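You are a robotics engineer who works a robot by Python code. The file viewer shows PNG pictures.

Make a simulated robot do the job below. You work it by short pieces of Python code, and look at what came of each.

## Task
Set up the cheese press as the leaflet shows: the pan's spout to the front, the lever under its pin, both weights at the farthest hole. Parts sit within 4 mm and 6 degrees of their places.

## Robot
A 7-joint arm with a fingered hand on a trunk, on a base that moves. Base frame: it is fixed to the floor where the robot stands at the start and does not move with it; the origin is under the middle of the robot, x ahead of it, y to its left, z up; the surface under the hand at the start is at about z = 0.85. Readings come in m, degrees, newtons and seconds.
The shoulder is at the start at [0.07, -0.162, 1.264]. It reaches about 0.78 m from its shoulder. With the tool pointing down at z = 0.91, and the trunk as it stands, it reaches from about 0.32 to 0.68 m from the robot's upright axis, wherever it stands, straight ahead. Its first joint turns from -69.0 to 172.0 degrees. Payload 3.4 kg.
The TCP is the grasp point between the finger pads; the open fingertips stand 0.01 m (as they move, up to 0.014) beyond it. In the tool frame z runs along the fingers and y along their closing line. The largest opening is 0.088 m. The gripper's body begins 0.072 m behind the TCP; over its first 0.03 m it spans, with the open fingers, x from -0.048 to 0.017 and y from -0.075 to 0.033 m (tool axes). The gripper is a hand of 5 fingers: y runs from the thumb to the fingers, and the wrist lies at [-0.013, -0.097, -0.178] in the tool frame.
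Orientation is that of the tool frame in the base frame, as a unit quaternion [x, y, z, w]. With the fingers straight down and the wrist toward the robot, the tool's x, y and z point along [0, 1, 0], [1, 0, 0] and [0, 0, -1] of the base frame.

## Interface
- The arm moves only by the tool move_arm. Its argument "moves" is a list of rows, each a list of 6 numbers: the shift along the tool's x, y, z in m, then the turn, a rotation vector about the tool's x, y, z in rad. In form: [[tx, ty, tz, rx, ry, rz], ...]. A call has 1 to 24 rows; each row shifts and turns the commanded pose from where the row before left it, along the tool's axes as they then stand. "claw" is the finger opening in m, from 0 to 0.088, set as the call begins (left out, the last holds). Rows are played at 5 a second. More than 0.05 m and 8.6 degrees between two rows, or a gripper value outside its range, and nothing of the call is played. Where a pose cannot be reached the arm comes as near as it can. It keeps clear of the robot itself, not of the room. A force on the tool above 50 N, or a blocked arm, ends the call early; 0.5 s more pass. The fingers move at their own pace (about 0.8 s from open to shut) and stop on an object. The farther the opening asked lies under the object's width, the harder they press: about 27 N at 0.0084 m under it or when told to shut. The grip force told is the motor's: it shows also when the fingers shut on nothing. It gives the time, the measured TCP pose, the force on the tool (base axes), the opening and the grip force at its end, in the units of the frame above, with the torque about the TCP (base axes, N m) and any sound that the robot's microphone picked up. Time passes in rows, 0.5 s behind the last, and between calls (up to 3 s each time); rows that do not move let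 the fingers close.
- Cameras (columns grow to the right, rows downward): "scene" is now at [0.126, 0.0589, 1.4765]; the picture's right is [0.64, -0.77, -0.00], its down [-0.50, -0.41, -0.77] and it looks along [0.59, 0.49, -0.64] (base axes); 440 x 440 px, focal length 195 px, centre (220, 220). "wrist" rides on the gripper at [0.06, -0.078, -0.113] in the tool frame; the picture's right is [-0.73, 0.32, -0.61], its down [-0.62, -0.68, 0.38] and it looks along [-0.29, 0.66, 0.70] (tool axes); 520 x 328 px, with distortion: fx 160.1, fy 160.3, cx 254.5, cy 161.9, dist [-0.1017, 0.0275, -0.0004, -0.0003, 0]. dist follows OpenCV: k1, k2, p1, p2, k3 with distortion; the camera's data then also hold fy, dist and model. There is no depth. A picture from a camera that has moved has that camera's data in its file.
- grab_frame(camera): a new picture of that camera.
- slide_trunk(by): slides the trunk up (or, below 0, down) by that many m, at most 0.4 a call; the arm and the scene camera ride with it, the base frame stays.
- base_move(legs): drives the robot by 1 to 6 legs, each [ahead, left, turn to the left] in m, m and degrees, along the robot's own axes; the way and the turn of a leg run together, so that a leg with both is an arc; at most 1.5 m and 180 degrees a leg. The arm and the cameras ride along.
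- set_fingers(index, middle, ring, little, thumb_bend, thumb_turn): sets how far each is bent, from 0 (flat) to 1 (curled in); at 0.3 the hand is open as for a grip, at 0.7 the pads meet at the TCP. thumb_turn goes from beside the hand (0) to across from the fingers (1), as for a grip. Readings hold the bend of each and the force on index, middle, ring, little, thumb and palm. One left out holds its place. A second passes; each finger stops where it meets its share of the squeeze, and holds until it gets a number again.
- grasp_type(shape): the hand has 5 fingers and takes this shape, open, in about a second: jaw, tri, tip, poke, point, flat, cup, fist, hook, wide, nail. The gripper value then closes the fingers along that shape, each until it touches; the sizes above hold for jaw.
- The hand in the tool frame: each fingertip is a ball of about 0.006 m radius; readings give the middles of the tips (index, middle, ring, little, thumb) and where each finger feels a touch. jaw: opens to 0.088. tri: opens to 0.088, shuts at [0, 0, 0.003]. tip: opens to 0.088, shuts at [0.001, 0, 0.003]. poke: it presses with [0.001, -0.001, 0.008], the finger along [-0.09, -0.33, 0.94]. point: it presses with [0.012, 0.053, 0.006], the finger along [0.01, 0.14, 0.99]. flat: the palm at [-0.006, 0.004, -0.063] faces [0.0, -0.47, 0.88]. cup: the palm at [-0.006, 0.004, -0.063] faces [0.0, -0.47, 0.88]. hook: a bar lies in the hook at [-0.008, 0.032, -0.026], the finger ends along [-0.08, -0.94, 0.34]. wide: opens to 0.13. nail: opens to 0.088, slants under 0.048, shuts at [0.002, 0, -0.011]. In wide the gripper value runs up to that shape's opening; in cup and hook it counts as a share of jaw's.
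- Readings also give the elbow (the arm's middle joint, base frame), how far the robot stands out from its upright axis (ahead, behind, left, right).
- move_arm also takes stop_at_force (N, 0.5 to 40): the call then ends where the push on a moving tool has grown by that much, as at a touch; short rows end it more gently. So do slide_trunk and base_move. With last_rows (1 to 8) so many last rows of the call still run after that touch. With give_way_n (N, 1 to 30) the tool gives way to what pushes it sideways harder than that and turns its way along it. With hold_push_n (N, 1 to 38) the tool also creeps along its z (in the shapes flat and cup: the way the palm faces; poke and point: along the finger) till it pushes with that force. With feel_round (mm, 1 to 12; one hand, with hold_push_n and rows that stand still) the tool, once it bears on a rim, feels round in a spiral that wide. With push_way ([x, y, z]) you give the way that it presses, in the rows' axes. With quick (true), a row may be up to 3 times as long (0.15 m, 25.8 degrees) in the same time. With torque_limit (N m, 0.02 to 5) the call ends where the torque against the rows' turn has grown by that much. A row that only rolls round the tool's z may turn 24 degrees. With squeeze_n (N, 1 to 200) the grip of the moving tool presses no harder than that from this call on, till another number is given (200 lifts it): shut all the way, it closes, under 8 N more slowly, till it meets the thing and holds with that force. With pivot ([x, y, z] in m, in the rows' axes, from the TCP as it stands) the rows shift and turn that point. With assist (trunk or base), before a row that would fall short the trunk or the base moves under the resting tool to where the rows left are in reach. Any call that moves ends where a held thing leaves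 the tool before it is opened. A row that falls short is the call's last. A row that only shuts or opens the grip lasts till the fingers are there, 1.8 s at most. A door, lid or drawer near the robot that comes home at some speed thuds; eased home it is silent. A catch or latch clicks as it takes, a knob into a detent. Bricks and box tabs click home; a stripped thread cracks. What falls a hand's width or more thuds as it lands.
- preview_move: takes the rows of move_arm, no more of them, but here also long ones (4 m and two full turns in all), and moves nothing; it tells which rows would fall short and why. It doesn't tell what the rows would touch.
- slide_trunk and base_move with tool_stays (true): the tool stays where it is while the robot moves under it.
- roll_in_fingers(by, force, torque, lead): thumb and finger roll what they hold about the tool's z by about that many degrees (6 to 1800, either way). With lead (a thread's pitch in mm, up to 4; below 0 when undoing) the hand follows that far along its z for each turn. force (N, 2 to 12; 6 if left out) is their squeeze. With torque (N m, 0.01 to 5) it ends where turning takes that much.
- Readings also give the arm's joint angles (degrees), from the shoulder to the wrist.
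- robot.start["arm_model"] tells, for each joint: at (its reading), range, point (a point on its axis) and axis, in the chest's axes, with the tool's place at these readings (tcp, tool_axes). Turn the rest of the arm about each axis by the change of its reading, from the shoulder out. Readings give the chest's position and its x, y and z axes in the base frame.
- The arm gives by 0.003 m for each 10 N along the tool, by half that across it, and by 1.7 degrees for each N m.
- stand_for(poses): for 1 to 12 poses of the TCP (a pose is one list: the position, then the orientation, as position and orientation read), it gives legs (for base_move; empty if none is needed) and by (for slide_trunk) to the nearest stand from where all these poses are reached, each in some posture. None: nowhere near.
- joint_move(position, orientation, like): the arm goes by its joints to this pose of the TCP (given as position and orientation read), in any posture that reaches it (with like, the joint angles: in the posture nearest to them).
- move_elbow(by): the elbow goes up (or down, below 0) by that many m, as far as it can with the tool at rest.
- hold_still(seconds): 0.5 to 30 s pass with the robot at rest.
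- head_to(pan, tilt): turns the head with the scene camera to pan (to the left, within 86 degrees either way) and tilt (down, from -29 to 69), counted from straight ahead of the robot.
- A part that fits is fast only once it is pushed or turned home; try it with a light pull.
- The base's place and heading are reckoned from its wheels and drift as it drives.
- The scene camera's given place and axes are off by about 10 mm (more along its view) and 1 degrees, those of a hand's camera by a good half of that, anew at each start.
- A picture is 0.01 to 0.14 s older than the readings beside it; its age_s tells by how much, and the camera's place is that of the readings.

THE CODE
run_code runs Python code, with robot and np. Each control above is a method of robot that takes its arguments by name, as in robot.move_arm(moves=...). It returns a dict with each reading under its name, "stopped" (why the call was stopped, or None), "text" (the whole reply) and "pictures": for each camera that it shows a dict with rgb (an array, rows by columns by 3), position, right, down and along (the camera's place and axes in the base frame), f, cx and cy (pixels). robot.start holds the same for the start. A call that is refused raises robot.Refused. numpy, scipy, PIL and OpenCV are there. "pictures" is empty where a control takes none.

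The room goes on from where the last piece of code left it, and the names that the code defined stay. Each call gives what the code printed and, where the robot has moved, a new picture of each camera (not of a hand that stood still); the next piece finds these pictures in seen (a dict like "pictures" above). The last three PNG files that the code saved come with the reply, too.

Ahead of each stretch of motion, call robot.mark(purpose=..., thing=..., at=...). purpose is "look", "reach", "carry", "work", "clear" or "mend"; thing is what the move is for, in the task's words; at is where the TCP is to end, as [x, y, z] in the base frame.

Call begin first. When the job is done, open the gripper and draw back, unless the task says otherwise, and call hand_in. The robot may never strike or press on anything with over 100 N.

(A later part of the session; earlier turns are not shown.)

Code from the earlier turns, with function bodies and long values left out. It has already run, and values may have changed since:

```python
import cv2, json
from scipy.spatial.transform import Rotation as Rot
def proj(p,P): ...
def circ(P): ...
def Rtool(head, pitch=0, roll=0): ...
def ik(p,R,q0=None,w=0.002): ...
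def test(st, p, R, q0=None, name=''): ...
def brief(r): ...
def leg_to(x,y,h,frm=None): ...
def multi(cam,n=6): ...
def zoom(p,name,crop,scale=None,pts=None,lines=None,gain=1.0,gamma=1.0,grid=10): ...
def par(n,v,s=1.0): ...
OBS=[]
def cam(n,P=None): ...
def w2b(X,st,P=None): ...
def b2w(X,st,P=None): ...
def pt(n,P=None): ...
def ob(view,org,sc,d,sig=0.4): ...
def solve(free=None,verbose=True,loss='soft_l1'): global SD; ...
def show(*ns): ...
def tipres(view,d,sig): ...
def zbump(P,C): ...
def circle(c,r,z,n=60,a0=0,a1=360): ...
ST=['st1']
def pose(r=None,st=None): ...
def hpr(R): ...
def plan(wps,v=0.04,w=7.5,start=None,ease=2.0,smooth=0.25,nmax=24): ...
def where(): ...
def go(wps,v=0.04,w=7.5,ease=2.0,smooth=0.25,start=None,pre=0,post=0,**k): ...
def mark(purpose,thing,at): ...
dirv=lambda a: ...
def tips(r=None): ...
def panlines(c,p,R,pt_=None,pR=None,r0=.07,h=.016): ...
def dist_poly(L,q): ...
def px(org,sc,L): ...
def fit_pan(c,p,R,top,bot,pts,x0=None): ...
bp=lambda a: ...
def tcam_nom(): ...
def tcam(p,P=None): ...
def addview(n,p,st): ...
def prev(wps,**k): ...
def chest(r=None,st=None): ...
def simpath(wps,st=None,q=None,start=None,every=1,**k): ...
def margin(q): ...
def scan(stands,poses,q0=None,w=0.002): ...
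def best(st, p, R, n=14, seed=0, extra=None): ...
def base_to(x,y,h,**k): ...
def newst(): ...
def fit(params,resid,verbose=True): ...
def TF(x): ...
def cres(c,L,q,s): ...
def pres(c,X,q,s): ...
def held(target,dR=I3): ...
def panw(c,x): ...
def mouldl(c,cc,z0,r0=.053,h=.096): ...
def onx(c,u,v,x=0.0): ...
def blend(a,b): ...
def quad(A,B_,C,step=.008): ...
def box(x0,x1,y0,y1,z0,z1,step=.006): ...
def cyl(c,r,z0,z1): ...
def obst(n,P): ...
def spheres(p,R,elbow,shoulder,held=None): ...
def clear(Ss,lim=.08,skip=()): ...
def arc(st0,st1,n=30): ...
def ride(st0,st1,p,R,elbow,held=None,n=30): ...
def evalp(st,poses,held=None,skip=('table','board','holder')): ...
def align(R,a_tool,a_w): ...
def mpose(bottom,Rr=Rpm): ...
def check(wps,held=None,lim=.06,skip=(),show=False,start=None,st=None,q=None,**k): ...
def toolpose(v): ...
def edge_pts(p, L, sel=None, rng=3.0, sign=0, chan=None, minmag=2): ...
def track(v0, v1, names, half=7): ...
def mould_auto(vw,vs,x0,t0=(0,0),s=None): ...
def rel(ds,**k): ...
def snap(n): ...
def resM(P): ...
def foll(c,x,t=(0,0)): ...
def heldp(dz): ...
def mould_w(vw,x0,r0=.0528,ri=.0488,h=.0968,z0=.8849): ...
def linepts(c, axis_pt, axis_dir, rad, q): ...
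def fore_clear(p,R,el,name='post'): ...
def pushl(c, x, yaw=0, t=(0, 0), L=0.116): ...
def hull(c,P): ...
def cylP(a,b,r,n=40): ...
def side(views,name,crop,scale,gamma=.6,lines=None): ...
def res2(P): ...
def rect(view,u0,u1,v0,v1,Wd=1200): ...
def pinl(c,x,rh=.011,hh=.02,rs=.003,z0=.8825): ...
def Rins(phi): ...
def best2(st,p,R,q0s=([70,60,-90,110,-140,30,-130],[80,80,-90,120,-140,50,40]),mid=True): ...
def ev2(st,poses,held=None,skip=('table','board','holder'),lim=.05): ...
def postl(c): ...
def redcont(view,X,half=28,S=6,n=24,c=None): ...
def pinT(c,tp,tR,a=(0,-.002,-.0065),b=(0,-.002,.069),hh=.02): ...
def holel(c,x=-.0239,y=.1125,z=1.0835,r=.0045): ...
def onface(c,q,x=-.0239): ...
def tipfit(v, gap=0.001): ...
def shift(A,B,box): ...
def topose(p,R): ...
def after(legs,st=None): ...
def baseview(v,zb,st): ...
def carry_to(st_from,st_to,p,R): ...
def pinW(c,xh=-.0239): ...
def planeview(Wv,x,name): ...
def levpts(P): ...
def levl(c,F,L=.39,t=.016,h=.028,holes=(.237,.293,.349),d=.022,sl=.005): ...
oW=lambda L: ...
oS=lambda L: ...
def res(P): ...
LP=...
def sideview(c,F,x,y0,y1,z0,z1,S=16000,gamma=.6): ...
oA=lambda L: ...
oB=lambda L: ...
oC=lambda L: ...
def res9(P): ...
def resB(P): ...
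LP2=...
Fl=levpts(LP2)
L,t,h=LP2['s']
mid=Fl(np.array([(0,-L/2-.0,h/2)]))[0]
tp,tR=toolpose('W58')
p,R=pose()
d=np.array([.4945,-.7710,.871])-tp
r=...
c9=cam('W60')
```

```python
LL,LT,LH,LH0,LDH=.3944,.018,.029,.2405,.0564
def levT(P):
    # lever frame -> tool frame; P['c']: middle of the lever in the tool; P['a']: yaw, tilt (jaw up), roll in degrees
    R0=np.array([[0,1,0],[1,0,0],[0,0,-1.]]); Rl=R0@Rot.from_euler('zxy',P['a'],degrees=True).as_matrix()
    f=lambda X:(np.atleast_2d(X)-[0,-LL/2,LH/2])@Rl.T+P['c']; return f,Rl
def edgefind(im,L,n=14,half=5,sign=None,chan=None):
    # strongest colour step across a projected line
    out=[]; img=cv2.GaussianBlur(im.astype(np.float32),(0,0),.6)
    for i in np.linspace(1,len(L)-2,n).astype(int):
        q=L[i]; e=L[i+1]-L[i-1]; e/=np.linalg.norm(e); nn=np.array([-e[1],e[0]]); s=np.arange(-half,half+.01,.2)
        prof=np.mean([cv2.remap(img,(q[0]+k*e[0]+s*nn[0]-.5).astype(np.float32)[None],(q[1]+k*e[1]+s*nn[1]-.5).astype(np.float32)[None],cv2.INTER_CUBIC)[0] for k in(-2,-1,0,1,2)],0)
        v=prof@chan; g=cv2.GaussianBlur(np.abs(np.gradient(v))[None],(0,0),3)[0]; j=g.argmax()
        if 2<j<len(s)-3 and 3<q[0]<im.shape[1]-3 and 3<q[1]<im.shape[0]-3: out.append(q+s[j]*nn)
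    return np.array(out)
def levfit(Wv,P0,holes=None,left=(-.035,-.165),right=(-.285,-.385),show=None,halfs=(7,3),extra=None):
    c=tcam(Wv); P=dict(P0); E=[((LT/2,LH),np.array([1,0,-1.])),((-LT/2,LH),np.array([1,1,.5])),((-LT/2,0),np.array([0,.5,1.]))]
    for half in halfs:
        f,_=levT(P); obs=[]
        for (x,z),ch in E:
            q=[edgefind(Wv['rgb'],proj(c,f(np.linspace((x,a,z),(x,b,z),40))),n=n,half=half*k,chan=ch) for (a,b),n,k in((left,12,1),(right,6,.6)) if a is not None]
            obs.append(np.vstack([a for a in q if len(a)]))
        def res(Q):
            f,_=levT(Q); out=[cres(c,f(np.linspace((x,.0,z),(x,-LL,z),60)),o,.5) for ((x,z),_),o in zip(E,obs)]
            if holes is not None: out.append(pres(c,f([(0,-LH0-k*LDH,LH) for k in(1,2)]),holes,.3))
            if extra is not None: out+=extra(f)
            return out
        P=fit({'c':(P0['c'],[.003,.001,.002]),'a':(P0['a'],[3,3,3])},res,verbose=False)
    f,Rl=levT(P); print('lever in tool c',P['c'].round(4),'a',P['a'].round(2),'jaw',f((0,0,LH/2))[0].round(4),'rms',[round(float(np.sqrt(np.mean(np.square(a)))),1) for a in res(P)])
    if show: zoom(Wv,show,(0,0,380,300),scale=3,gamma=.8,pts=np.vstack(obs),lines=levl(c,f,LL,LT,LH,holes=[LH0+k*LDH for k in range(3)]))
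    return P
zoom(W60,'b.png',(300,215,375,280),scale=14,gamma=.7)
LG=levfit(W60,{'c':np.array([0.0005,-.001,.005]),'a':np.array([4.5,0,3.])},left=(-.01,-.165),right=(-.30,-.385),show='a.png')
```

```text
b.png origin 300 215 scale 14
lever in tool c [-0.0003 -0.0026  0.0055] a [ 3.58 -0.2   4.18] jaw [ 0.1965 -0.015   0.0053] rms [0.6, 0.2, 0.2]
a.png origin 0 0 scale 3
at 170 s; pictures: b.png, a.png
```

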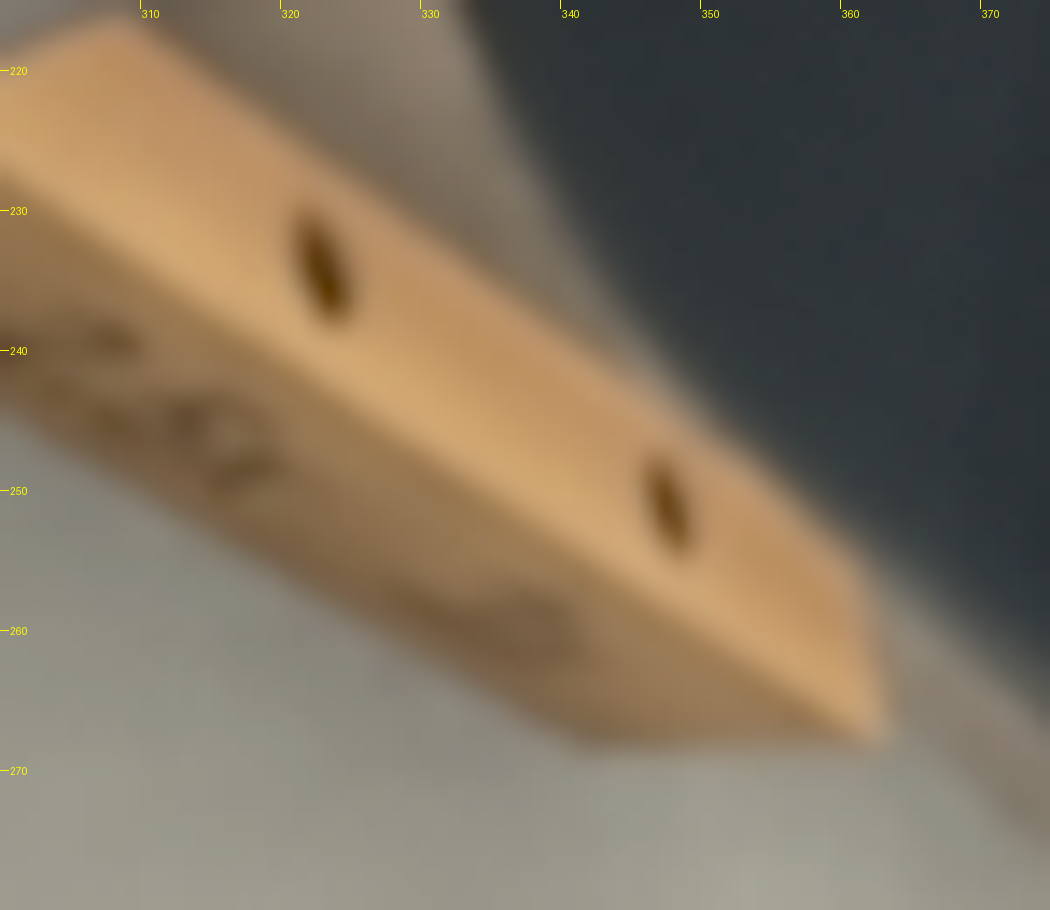

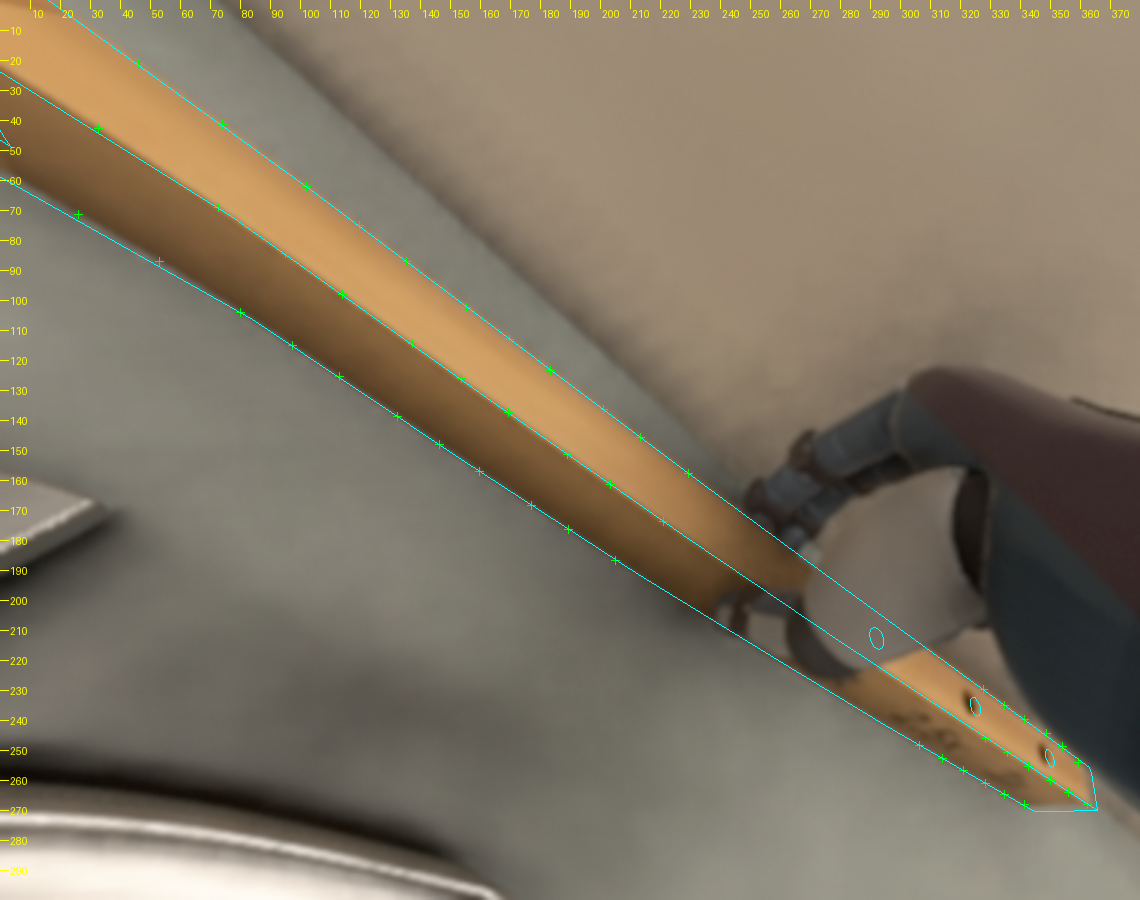

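```python
LG=levfit(W60,LG,holes=px((300,215),14,[(322,268),(668,505)]),left=(-.01,-.165),right=(-.30,-.385),halfs=(3,))
f,Rl=levT(LG); heldL=np.c_[f(np.linspace((0,-.01,LH/2),(0,-LL+.01,LH/2),20)),np.full(20,.017)]
st0=chest(); st1=(-.60,.07,15,st0[3]); RH=Rl.T  # tool orientation that makes the lever square to the press
print(hpr(RH))
ev2(st1,{'hover':((0,-.115,1.19),RH),'start':((0,-.115,1.09),RH),'end':((0,-.073,1.089),RH)},skip=('table','board','holder'))
pe,Re=carry_to(st1,st0,(0.0,-.115,1.19),RH); print(pe,hpr(Re))
p0,R0=pose()
wps=[(p0+[-.003,0,.03],None,.015),((.47,-.768,1.0),R0),((.41,-.735,1.14),Rtool(6,4)),((.37,-.62,1.19),Rtool(18,4)),(pe,Re)]
q=check(wps,held=heldL,skip=('table',),lim=.08,show=True,v=.035); r=prev(wps,v=.035)
Ss,tc=ride(st0,st1,pe,Re,np.array([.15,-.72,1.33]),held=heldL); print(clear(Ss,.1),tc[::5].round(2))
```

```text
lever in tool c [ 0.0027 -0.0025  0.006 ] a [3.77 0.06 4.27] jaw [ 0.1995 -0.0154  0.0048] rms [0.5, 0.2, 0.2, 0.5]
[-3.8  4.3 -0.1]
   hover [ 121   68 -119  106 -115   65 -117] m16 e0.000 [-0.3  -0.3   1.37] {}
   start [  91   70 -100  107 -131   61 -111] m20 e0.000 [-0.29 -0.3   1.3 ] {}
   end [  95   64 -106  108 -132   63 -104] m18 e0.000 [-0.27 -0.28  1.31] {}
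[ 0.3172 -0.4319  1.19  ] [36.9  4.3 -0.1]
[  13.   71.  -44.   47. -121.   19. -131.] 0.0 [ 0.17 -0.84  1.19]
[  11.   73.  -44.   51. -123.   20. -126.] 0.0 [ 0.17 -0.85  1.2 ]
[   8.   78.  -44.   57. -126.   21. -120.] 0.0 [ 0.18 -0.86  1.22]
[   5.   84.  -44.   65. -128.   22. -111.] 0.0 [ 0.18 -0.87  1.26]
[   4.   92.  -46.   73. -129.   22. -103.] 0.0 [ 0.18 -0.87  1.3 ]
[   5.   99.  -49.   81. -129.   23.  -98.] 0.0 [ 0.18 -0.88  1.33]
[   7.  105.  -51.   87. -128.   24.  -95.] 0.0 [ 0.17 -0.88  1.37]
[   8.  111.  -52.   94. -126.   25.  -95.] 0.0 [ 0.16 -0.88  1.4 ]
[   9.  117.  -52.   99. -123.   25.  -95.] 0.0 [ 0.15 -0.88  1.43]
[  10.  122.  -51.  103. -118.   26.  -97.] 0.0 [ 0.13 -0.88  1.45]
[  10.  125.  -48.  107. -115.   27.  -99.] 0.0 [ 0.13 -0.87  1.47]
[   9.  126.  -43.  109. -112.   29. -101.] 0.0 [ 0.12 -0.87  1.47]
[   8.  127.  -37.  111. -110.   32. -103.] 0.0 [ 0.12 -0.86  1.48]
[   6.  126.  -30.  112. -108.   35. -105.] 0.0 [ 0.13 -0.85  1.48]
[   2.  126.  -23.  113. -108.   37. -105.] 0.0 [ 0.14 -0.84  1.48]
[  -4.  125.  -15.  113. -108.   39. -104.] 0.0 [ 0.15 -0.83  1.47]
[ -11.  126.   -7.  112. -108.   39. -104.] 0.0 [ 0.16 -0.81  1.47]
[ -18.  127.    0.  111. -107.   39. -103.] 0.0 [ 0.16 -0.78  1.48]
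[ -24.  130.    7.  109. -106.   39. -104.] 0.0 [ 0.17 -0.76  1.48]
[ -29.  131.   12.  107. -106.   39. -105.] 0.0 [ 0.17 -0.74  1.47]
[ -31.  131.   15.  106. -105.   40. -106.] 0.0 [ 0.17 -0.74  1.47]
clear {'cheese leaflet': (0.046, 'step', 0, 'sphere', 21), 'wall': (-0.008, 'step', 0, 'sphere', 3), 'tray2': (0.042, 'step', 1, 'sphere', 27)} end q [ -31.  131.   15.  106. -105.   40. -106.] elbow [ 0.17 -0.74  1.47]
21 rows: every row is in reach
{'wall': (0.09, 'step', 0, 'sphere', 46), 'cheese leaflet': (0.052, 'step', 18, 'sphere', 46), 'pusher': (0.079, 'step', 29, 'sphere', 31), 'post': (0.054, 'step', 29, 'sphere', 27), 'pin': (0.082, 'step', 29, 'sphere', 27)} [[ 0.32 -0.43  1.19]
 [ 0.25 -0.39  1.19]
 [ 0.18 -0.35  1.19]
 [ 0.12 -0.3   1.19]
 [ 0.07 -0.24  1.19]
 [ 0.03 -0.17  1.19]]
at 170 s; pictures: scene, wrist
```

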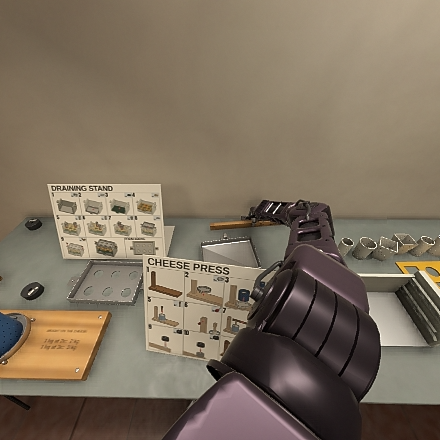

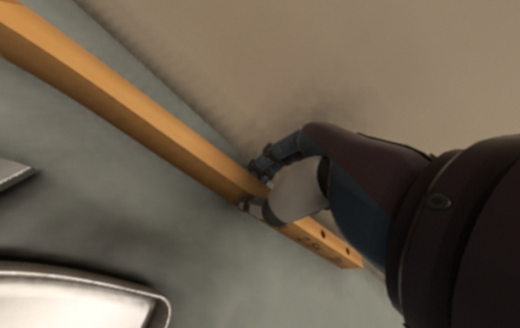

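```python
mark("carry","lever",(0.0,-.072,1.089))
r=go(wps,v=.035); print(r['touch'])
snap(61)
LG1=levfit(W61,LG,left=(-.01,-.165),right=(-.30,-.385),show='a.png',halfs=(10,5,3))
p,R=pose(); st0=chest(); f,Rl=levT(LG1); heldL=np.c_[f(np.linspace((0,-.01,LH/2),(0,-LL+.01,LH/2),20)),np.full(20,.017)]
Ss,tc=ride(st0,st1,p,R,b2w(r['elbow'],ST[0]),held=heldL); print(clear(Ss,.1),tc[-1])
```

```text
stopped: None | time 174.6 | position [0.7511, -0.3023, 1.1919] | force [-0.1, 0.0, -1.0] | wrist_torque [0.01, -0.02, 0.0] | width 0.0085 | grip_force 27.2 | finger forces [13.8, 11.3, 0.0, 0.0, 24.9, 0.0] | joint angles [-28.7, 134.2, 11.2, 106.7, -103.1, 35.8, -105.0] | elbow [0.5244, -0.546, 1.4821] | robot x, y, heading [0.1236, -0.3845, 39.6] | trunk travel left (down, up) [-0.79, 0.15]
   extra: {'touch': [[0.0076, 0.0076, 0.0033], [-0.009, 0.0092, 0.0025], None, None, [-0.0011, -0.0102, 0.0022]], "joints allow a turn about the tool's z of": [70.0, -20.0]}
  at [ 0.3156 -0.431   1.1919] head/pitch/roll [37.2  4.   0.4]
[[0.0076, 0.0076, 0.0033], [-0.009, 0.0092, 0.0025], None, None, [-0.0011, -0.0102, 0.0022]]
lever in tool c [ 0.0029 -0.0023  0.007 ] a [ 5.99 -0.62  4.96] jaw [ 0.199  -0.023   0.0073] rms [0.6, 0.1, 0.3]
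a.png origin 0 0 scale 3
{'wall': (0.085, 'step', 0, 'sphere', 46), 'cheese leaflet': (0.054, 'step', 19, 'sphere', 46), 'pusher': (0.079, 'step', 23, 'sphere', 27), 'post': (0.055, 'step', 29, 'sphere', 27), 'pin': (0.08, 'step', 29, 'sphere', 27)} [-0.0003 -0.1137  1.1919]
at 175 s; pictures: scene, wrist, a.png
```

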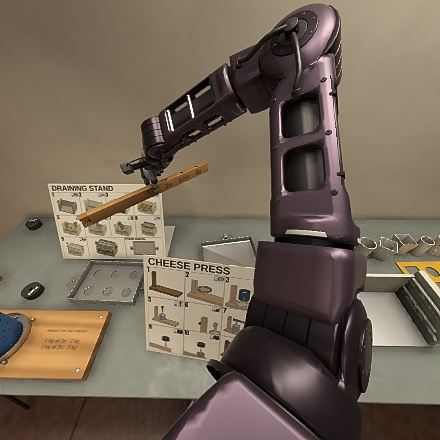

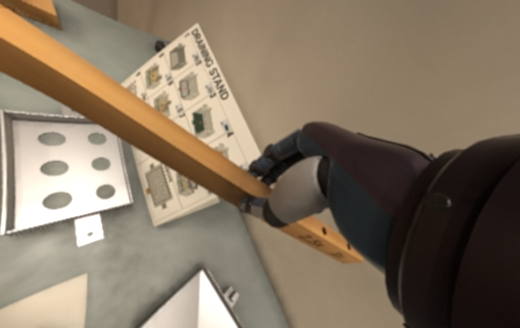

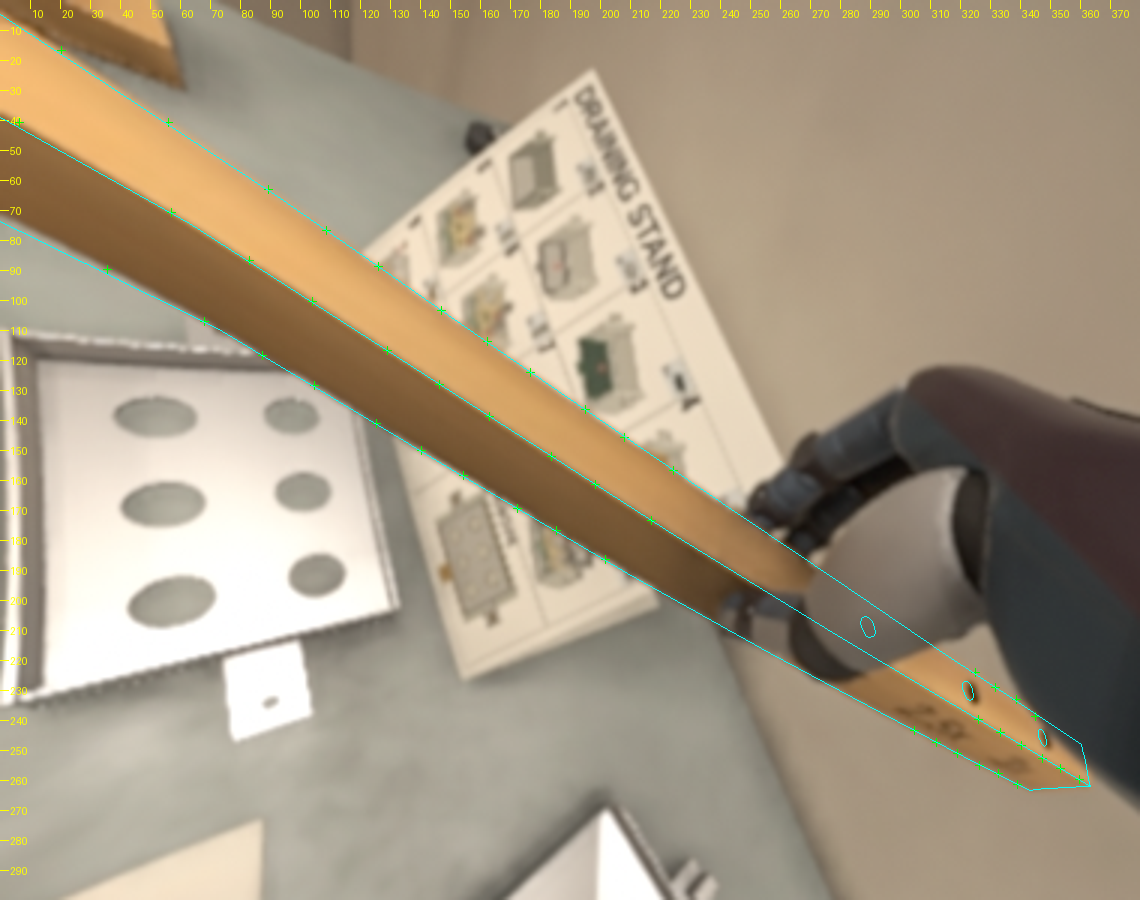

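```python
r=base_to(-.60,.07,13)
r=robot.head_to(pan=-15,tilt=42); brief(r)
snap(62)
names=['studFL','studFR','scrFL','scrFR','scrBL','scrBR','brdFL','brdFR','brdBL','brdBR','ptFL','ptFR','ptBL','ptBR','hFL','hFR','peg','w1','w2','dlTL','dlTR','dlBL','clTL','clBL']
X=np.array([pt(n) for n in names])
zoom(S62,'a.png',(130,130,350,330),scale=6,gamma=.8,pts=proj(cam('S62'),X))
zoom(W62,'b.png',(0,0,380,328),scale=3,gamma=.8,pts=proj(cam('W62'),X))
```

```text
leg [  0.152   0.83  -42.663]
stopped: None | time 179.2 | position [0.5284, 0.0446, 1.1917] | force [0.1, 0.1, -1.5] | wrist_torque [0.03, 0.0, 0.03] | width 0.0089 | grip_force 27.4 | finger forces [16.0, 10.1, 0.0, 0.0, 26.0, 0.0] | joint angles [-28.6, 134.1, 11.1, 106.8, -103.2, 35.8, -104.8] | elbow [0.1916, 0.0294, 1.4797] | robot x, y, heading [0.0248, 0.4232, -4.8] | trunk travel left (down, up) [-0.79, 0.15]
   extra: {'touch': [[0.006, 0.008, 0.0023], [-0.0092, 0.0083, 0.0034], None, None, [-0.0001, -0.0098, 0.0013]], 'cut short': 'leg 1'}
  at [ 0.0056 -0.1592  1.1917] head/pitch/roll [-7.   4.   0.4]
stopped: None | time 180.7 | position [0.5281, 0.0461, 1.1918] | force [0.3, -1.4, -2.3] | wrist_torque [0.02, 0.02, -0.04] | width 0.0084 | grip_force 27.2 | finger forces [14.3, 11.8, 0.0, 0.0, 26.0, 0.0] | joint angles [-28.6, 134.2, 11.2, 106.8, -103.2, 35.9, -104.7] | elbow [0.1916, 0.0294, 1.4797] | robot x, y, heading [0.0247, 0.4232, -4.8] | trunk travel left (down, up) [-0.79, 0.15]
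   extra: {'touch': [[0.0064, 0.0065, 0.0028], [-0.006, 0.0097, 0.0036], None, None, [-0.0021, -0.0103, 0.0029]]}
a.png origin 130 130 scale 6
b.png origin 0 0 scale 3
at 181 s; pictures: scene, wrist, a.png, b.png
```

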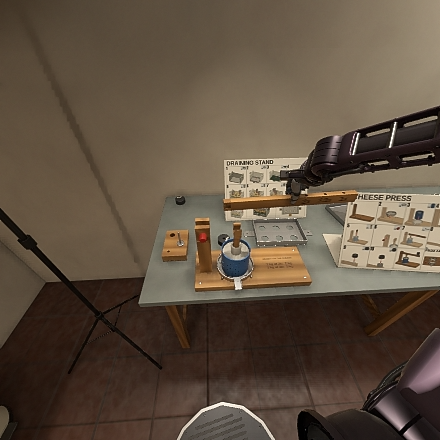

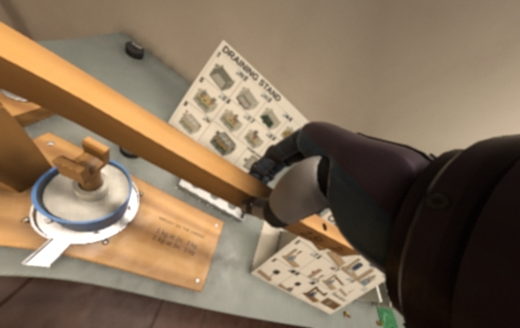

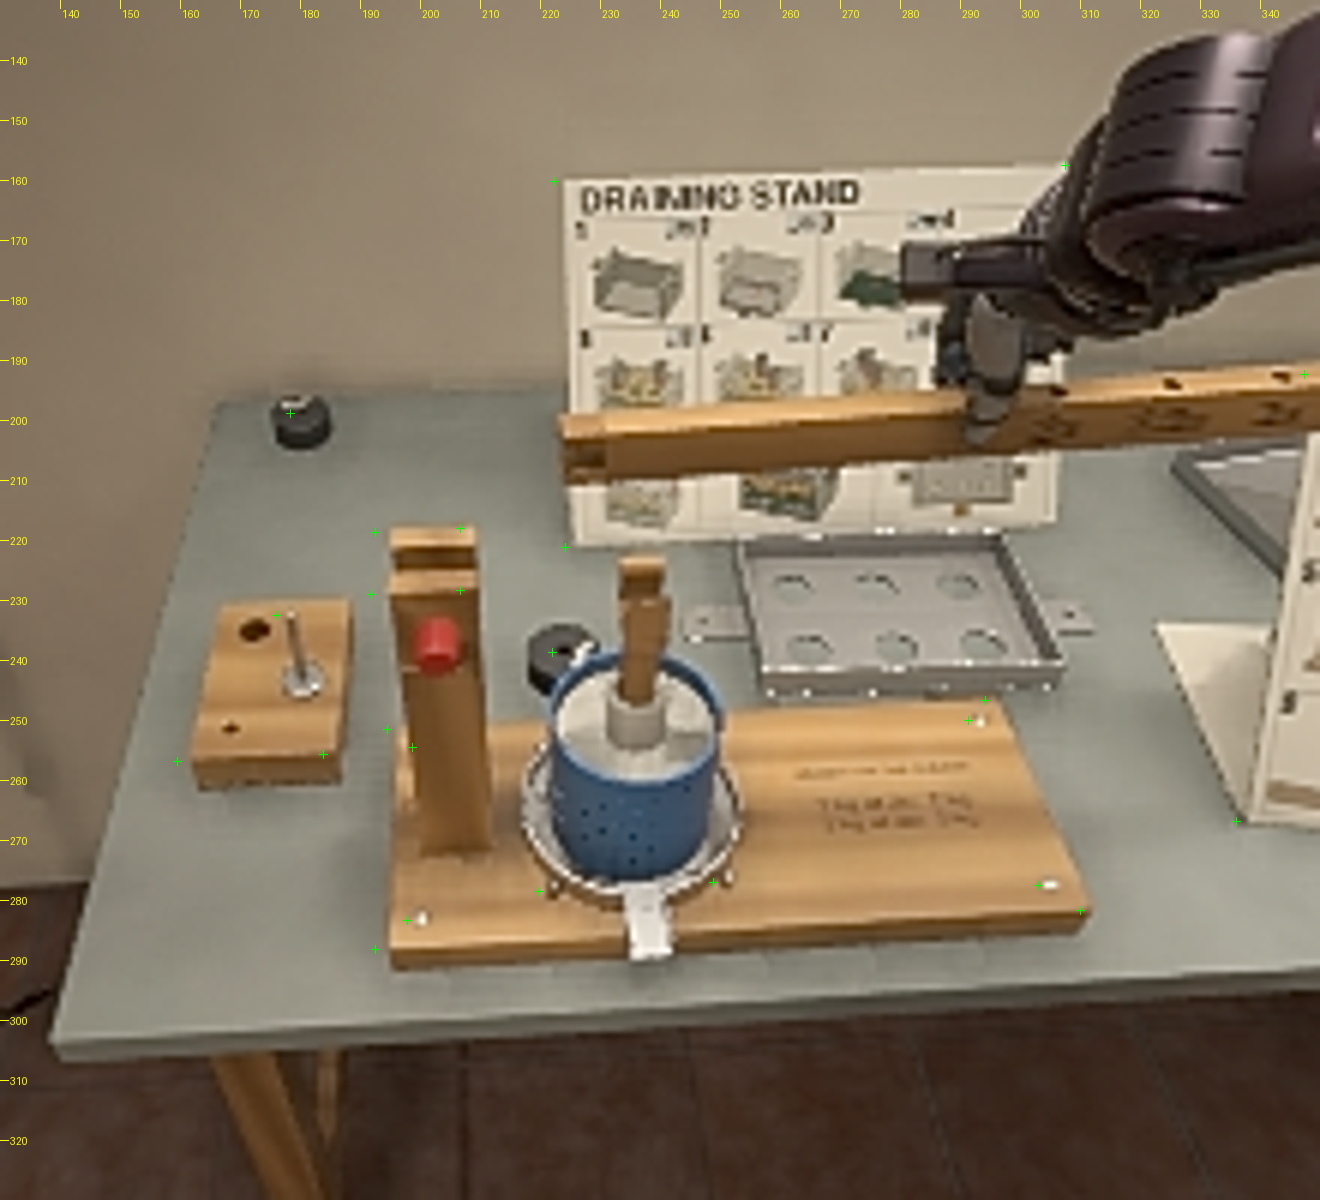

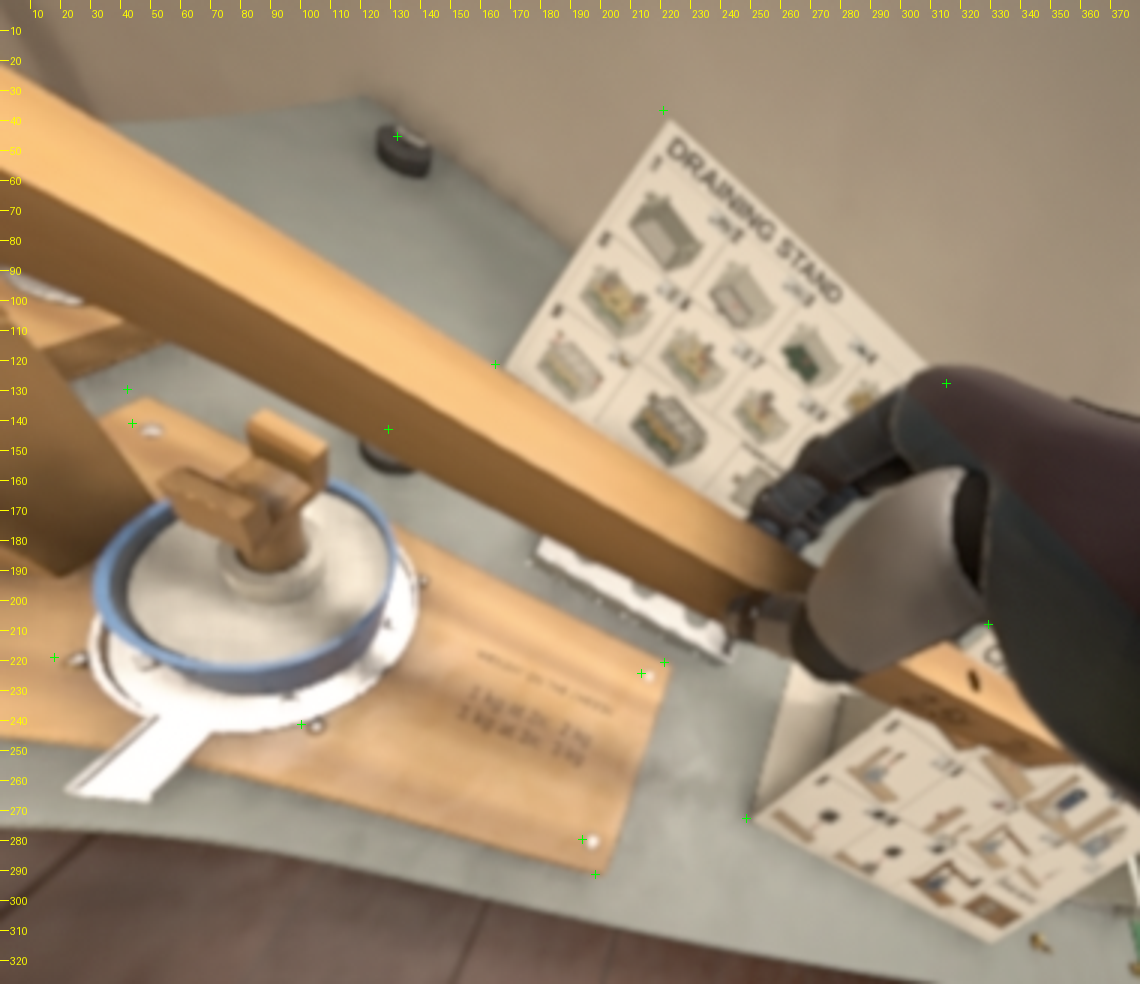

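```python
print(r['text'])
ob('S62',(130,130),6,{'scrFL':(421,918),'scrFR':(1049,885),'scrBR':(980,721),'brdFL':(390,948,.6),'brdFR':(1091,910,.6),'brdBR':(998,698,.6),'ptFL':(389,593,.6),'ptBL':(390,528,.6),'ptBR':(475,527,.6),'ptFR':(478,591,.6),'dlTL':(562,180,.5),'dlBL':(574,546,.5),'clBL':(1250,823,.5),'peg':(290,614,.5),'studFR':(728,877,.7),'studFL':(555,885,.7)})
ob('W62',(0,0),3,{'scrBL':(151,431,.6),'scrBR':(649,677,.6),'scrFR':(592,842,.6),'studFL':(77,659,.8),'studFR':(315,727,.8),'studBR':(422,583,.8),'brdFR':(604,875,.8),'brdBR':(672,664,.8),'brdBL':(145,398,.8),'dlTL':(670,119,.8),'clBL':(752,821,.8)})
solve(free=['st7','v_S62','v_W62'],verbose=False); where(); print(chest())
for v in('S62','W62'): print([(o[1],np.round(proj(cam(v),pt(o[1]))[0]-[o[2],o[3]],1).tolist()) for o in OBS if o[0]==v])
G0={'c':LG1['c'],'a':LG1['a']+[4,0,0]}
LG2=levfit(W62,G0,left=(-.03,-.165),right=(None,None),holes=None,show='a.png',halfs=(12,6,3))
tp,tR=toolpose('W62'); f,Rl=levT(LG2); Fw=lambda X:tp+f(X)@tR.T
zoom(S62,'b.png',(215,180,365,220),scale=9,gamma=.8,lines=levl(cam('S62'),Fw,LL,LT,LH,holes=[LH0+k*LDH for k in range(3)]))
print(Fw([(0,0,LH/2),(0,-LL,LH/2)]))
```

```text
time: 180.7
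position: [0.5281, 0.0461, 1.1918]
orientation: [0.833, 0.552, 0.022, 0.028]
force: [0.3, -1.4, -2.3]
wrist_torque: [0.02, 0.02, -0.04]
width: 0.0084
grip_force: 27.2
shape: tri
bend: [0.67, 0.65, 1.0, 1.0, 0.63, 1.0]
finger forces: [14.3, 11.8, 0.0, 0.0, 26.0, 0.0]
fingertips: [[0.0064, 0.0088, 0.0029], [-0.0059, 0.0123, 0.0034], [-0.0203, -0.0041, -0.0549], [-0.0307, -0.0045, -0.0591], [-0.0029, -0.0132, 0.0014]]
touch: [[0.0064, 0.0065, 0.0028], [-0.006, 0.0097, 0.0036], -, -, [-0.0021, -0.0103, 0.0029]]
joint angles: [-28.6, 134.2, 11.2, 106.8, -103.2, 35.9, -104.7]
elbow: [0.1916, 0.0294, 1.4797]
trunk travel left (down, up): [-0.79, 0.15]
robot x, y, heading: [0.0247, 0.4232, -4.8]
stands out: [0.572, 0.261, 0.261, 0.457]
chest position: [0.0241, 0.419, 1.3039]
chest axes: [[0.9968, -0.08, -0.0007], [0.08, 0.9968, 0.0022], [0.0006, -0.0022, 1.0]]
head pan, tilt: [-15.0, 42.0]
  at [ 0.0043 -0.1501  1.1918] head/pitch/roll [-6.8  4.1  0.3]
(np.float64(-0.5834807084324084), np.float64(0.06794224279024169), np.float64(11.348434375016527), np.float64(1.3039))
[('scrFL', [-0.1, -0.0]), ('scrFR', [0.4, -0.1]), ('scrBR', [-0.1, -0.2]), ('brdFL', [-0.2, -0.1]), ('brdFR', [0.3, -0.1]), ('brdBR', [-0.2, 0.2]), ('ptFL', [-0.3, -0.1]), ('ptBL', [0.2, 0.4]), ('ptBR', [0.1, 0.0]), ('ptFR', [-0.2, -0.4]), ('dlTL', [0.6, 0.1]), ('dlBL', [0.2, 0.0]), ('clBL', [-0.2, -0.3]), ('peg', [-0.2, 0.0]), ('studFR', [-0.4, 0.6]), ('studFL', [-0.4, 0.8])]
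[('scrBL', [-0.4, -0.5]), ('scrBR', [-0.1, -0.1]), ('scrFR', [-0.2, 0.1]), ('studFL', [1.0, 0.7]), ('studFR', [0.0, 0.3]), ('studBR', [-0.0, -0.3]), ('brdFR', [0.1, 0.4]), ('brdBR', [-0.1, 0.7]), ('brdBL', [0.2, -0.5]), ('dlTL', [0.1, -0.4]), ('clBL', [0.1, -0.2])]
lever in tool c [ 0.0031 -0.0023  0.0075] a [9.69 0.12 4.47] jaw [ 0.1975 -0.0354  0.0046] rms [0.1, 0.1, 1.2]
a.png origin 0 0 scale 3
b.png origin 215 180 scale 9
[[-0.0065  0.0498  1.1867]
 [ 0.0131 -0.3441  1.1825]]
at 181 s; pictures: a.png, b.png
```

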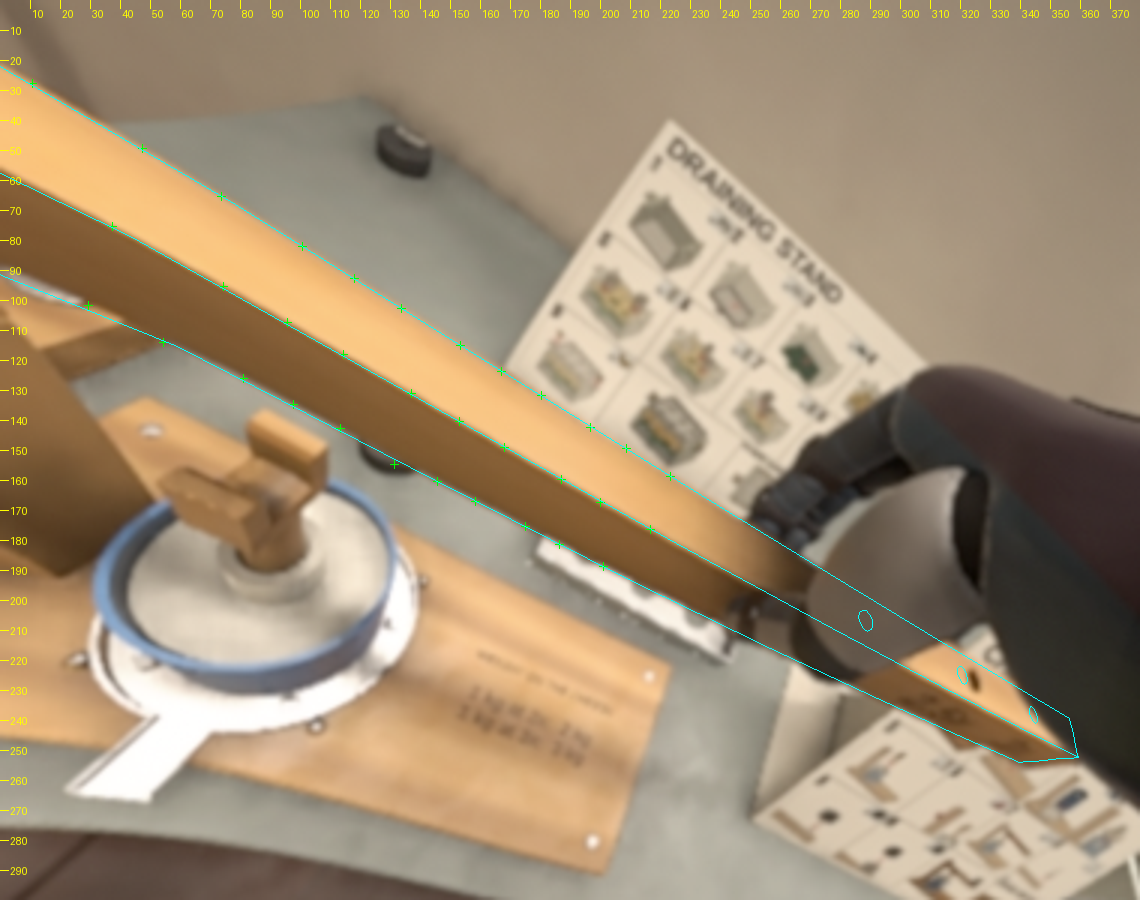

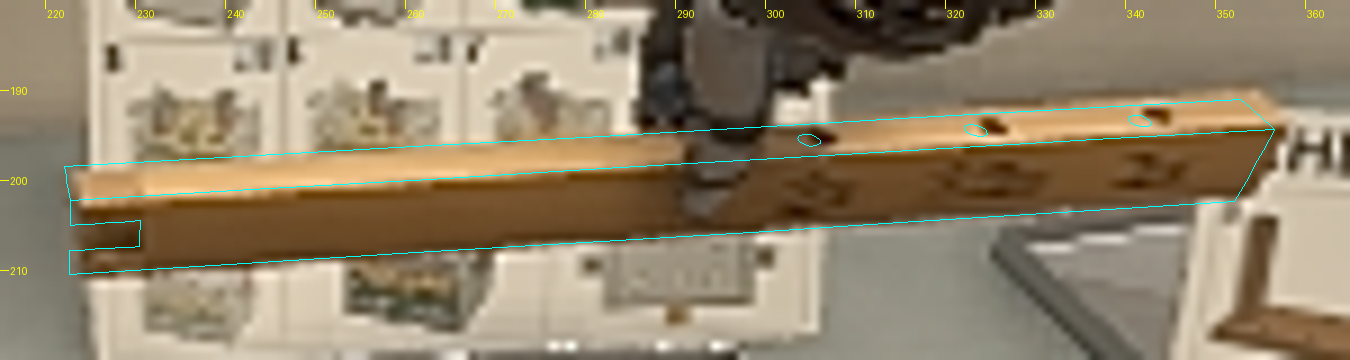

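```python
cT=tcam(W62)
LG2=levfit(W62,LG2,left=(-.03,-.165),right=(None,None),halfs=(3,),extra=lambda f:[pres(cT,f([(0,-LH0-LDH,LH)]),np.array([[974/3,681/3]]),.15)])
def toolfor(G,jaw,yaw=0,tilt=0):
    # tool pose that puts the middle of the jaw's end at jaw, the lever square
    f,Rl=levT(G); R=Rot.from_euler('zx',[yaw,tilt],degrees=True).as_matrix()@Rl.T; return np.array(jaw)-R@f((0,0,LH/2))[0],R
def goto_tool(view,pt_,Rt):
    tp,tR=toolpose(view); p,R=pose(); return p+(pt_-tp),Rt@tR.T@R
pt1,Rt1=toolfor(LG2,(0.0005,.078,1.096+LH/2),yaw=-.5); print(pt1,hpr(Rt1))
p1,R1=goto_tool('W62',pt1,Rt1)
wps=[(p1+[0,-.004,.03],R1),(p1,R1,.015)]
prev(wps,v=.025)
r=go(wps,v=.025,post=1); print(r['touch'],r['fingertips'])
snap(63)
LG3=levfit(W63,LG2,left=(-.03,-.165),right=(None,None),show='a.png',halfs=(10,5,3))
c=cam('W63'); zoom(W63,'b.png',(0,20,220,260),scale=5,gamma=.7,lines=postl(c)+pushl(c,(0.0007,0.0006,1.0876))[:2])
```

```text
lever in tool c [-0.0011 -0.0023  0.0063] a [ 9.29 -0.48  4.34] jaw [ 0.1935 -0.0342  0.0055] rms [0.2, 0.2, 1.3, 0.1]
[ 0.0008 -0.1185  1.117 ] [-9.8  4.3  0.5]
6 rows: every row is in reach
stopped: None | time 183.1 | position [0.533, 0.0765, 1.1176] | force [-0.1, 0.2, -1.2] | wrist_torque [0.0, 0.0, -0.01] | width 0.008 | grip_force 26.5 | finger forces [17.8, 8.7, 0.0, 0.1, 26.5, 0.0] | joint angles [-44.4, 133.1, 19.9, 110.9, -125.6, 42.5, -80.4] | elbow [0.2353, 0.0233, 1.4408] | robot x, y, heading [0.0247, 0.4231, -4.8] | trunk travel left (down, up) [-0.79, 0.15]
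   extra: {'touch': [[0.0069, 0.0067, 0.0029], [-0.0076, 0.0055, 0.0027], None, None, [0.0028, -0.011, 0.0036]], "joints allow a turn about the tool's z of": [60.0, -40.0]}
  at [ 0.0006 -0.1195  1.1176] head/pitch/roll [-9.5  4.5  0.4]
[[0.0069, 0.0067, 0.0029], [-0.0076, 0.0055, 0.0027], None, None, [0.0028, -0.011, 0.0036]] [[0.0068, 0.0097, 0.0025], [-0.0071, 0.009, 0.0032], [-0.0203, -0.0041, -0.0549], [-0.0307, -0.0045, -0.0591], [0.0029, -0.0147, 0.0018]]
lever in tool c [-0.0023 -0.0028  0.0071] a [13.34  3.28  8.63] jaw [ 0.1892 -0.0461 -0.0105] rms [0.9, 1.4, 2.0]
a.png origin 0 0 scale 3
b.png origin 0 20 scale 5
at 183 s; pictures: scene, wrist, a.png, b.png
```

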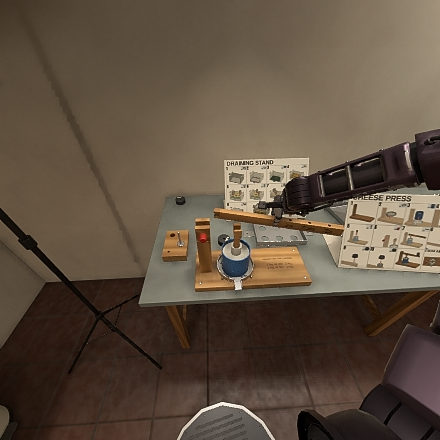

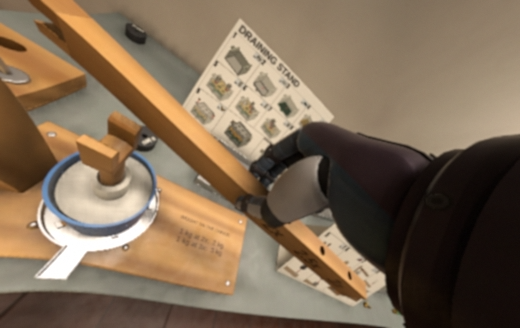

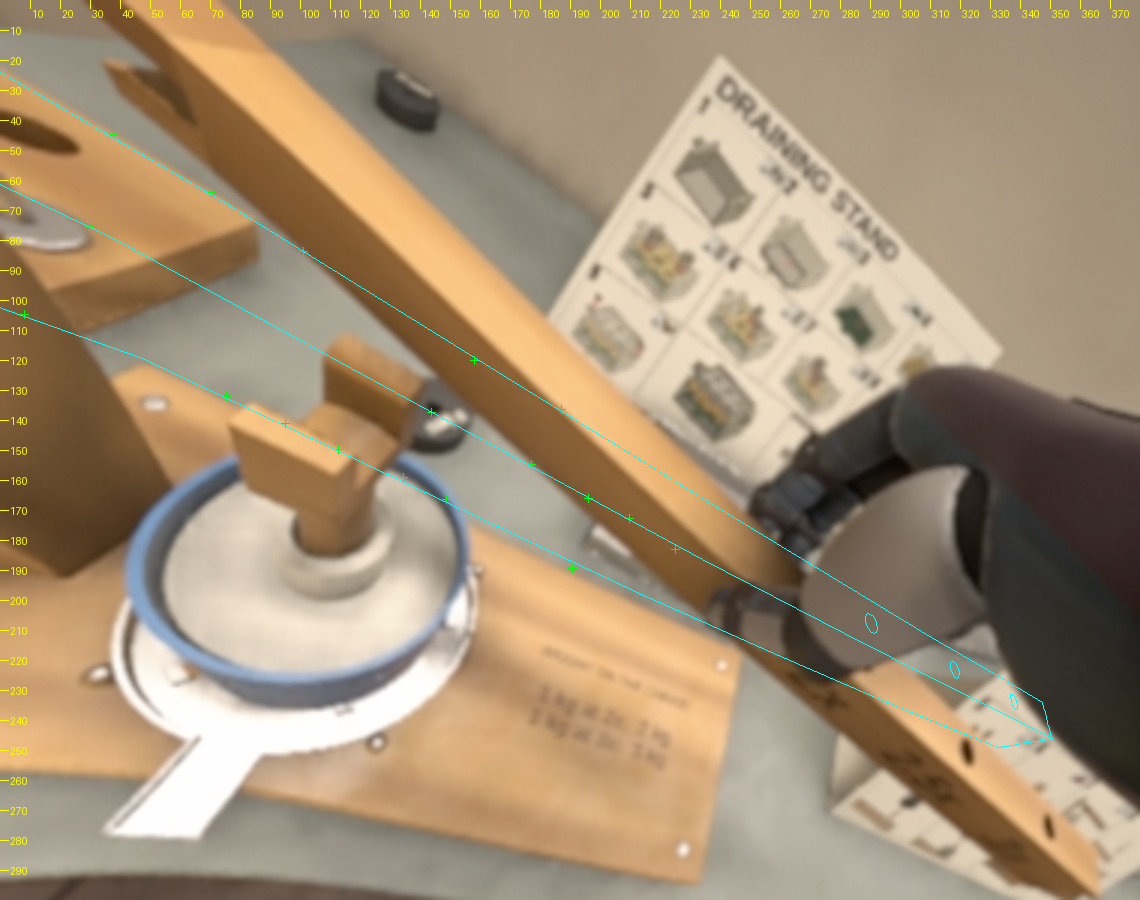

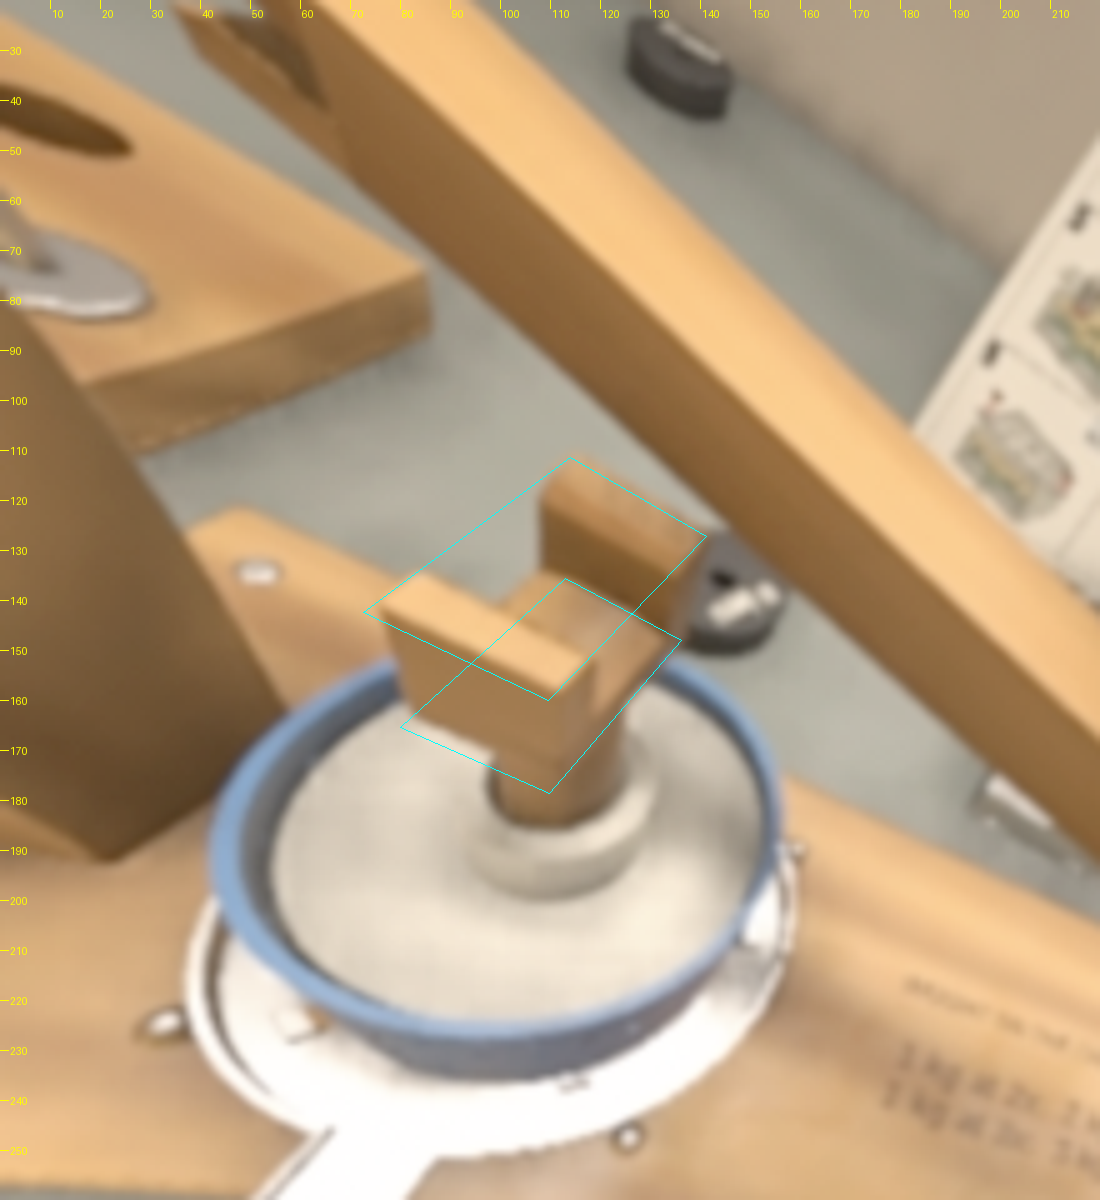

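```python
LG3=levfit(W63,{'c':np.array([0,-.002,.006]),'a':np.array([-6.,0,4])},left=(-.03,-.165),right=(-.30,-.385),show='a.png',halfs=(12,6,3))
def scanline(rgb):
    # place of the near top edge along column 140, and far end along column 352
    v=rgb[20:140,138:143].astype(float).mean(1); g=np.gradient(v[:,0]+v[:,1]); j=g.argmin(); w=np.clip(-g[j-3:j+4],0,None); return round(20+j+(w*np.arange(-3,4)).sum()/w.sum(),1)
print('W62',scanline(W62['rgb']),'W63',scanline(W63['rgb']))
for i in range(14):
    g=robot.grab_frame(camera='wrist'); print(g.get('time'),scanline(g['pictures']['wrist']['rgb']),g.get('finger forces'),g.get('bend'))
```

```text
lever in tool c [ 0.0009 -0.0032  0.0066] a [-5.86 -0.05  1.69] jaw [0.1971 0.0169 0.0074] rms [0.3, 0.3, 0.2]
a.png origin 0 0 scale 3
W62 132.4 W63 31.1
None 31.1 None None
None 31.1 None None
None 31.1 None None
None 31.1 None None
None 31.1 None None
None 31.1 None None
None 31.1 None None
None 31.1 None None
None 31.1 None None
None 31.1 None None
None 31.1 None None
None 31.1 None None
None 31.1 None None
None 31.1 None None
at 183 s; pictures: a.png
```

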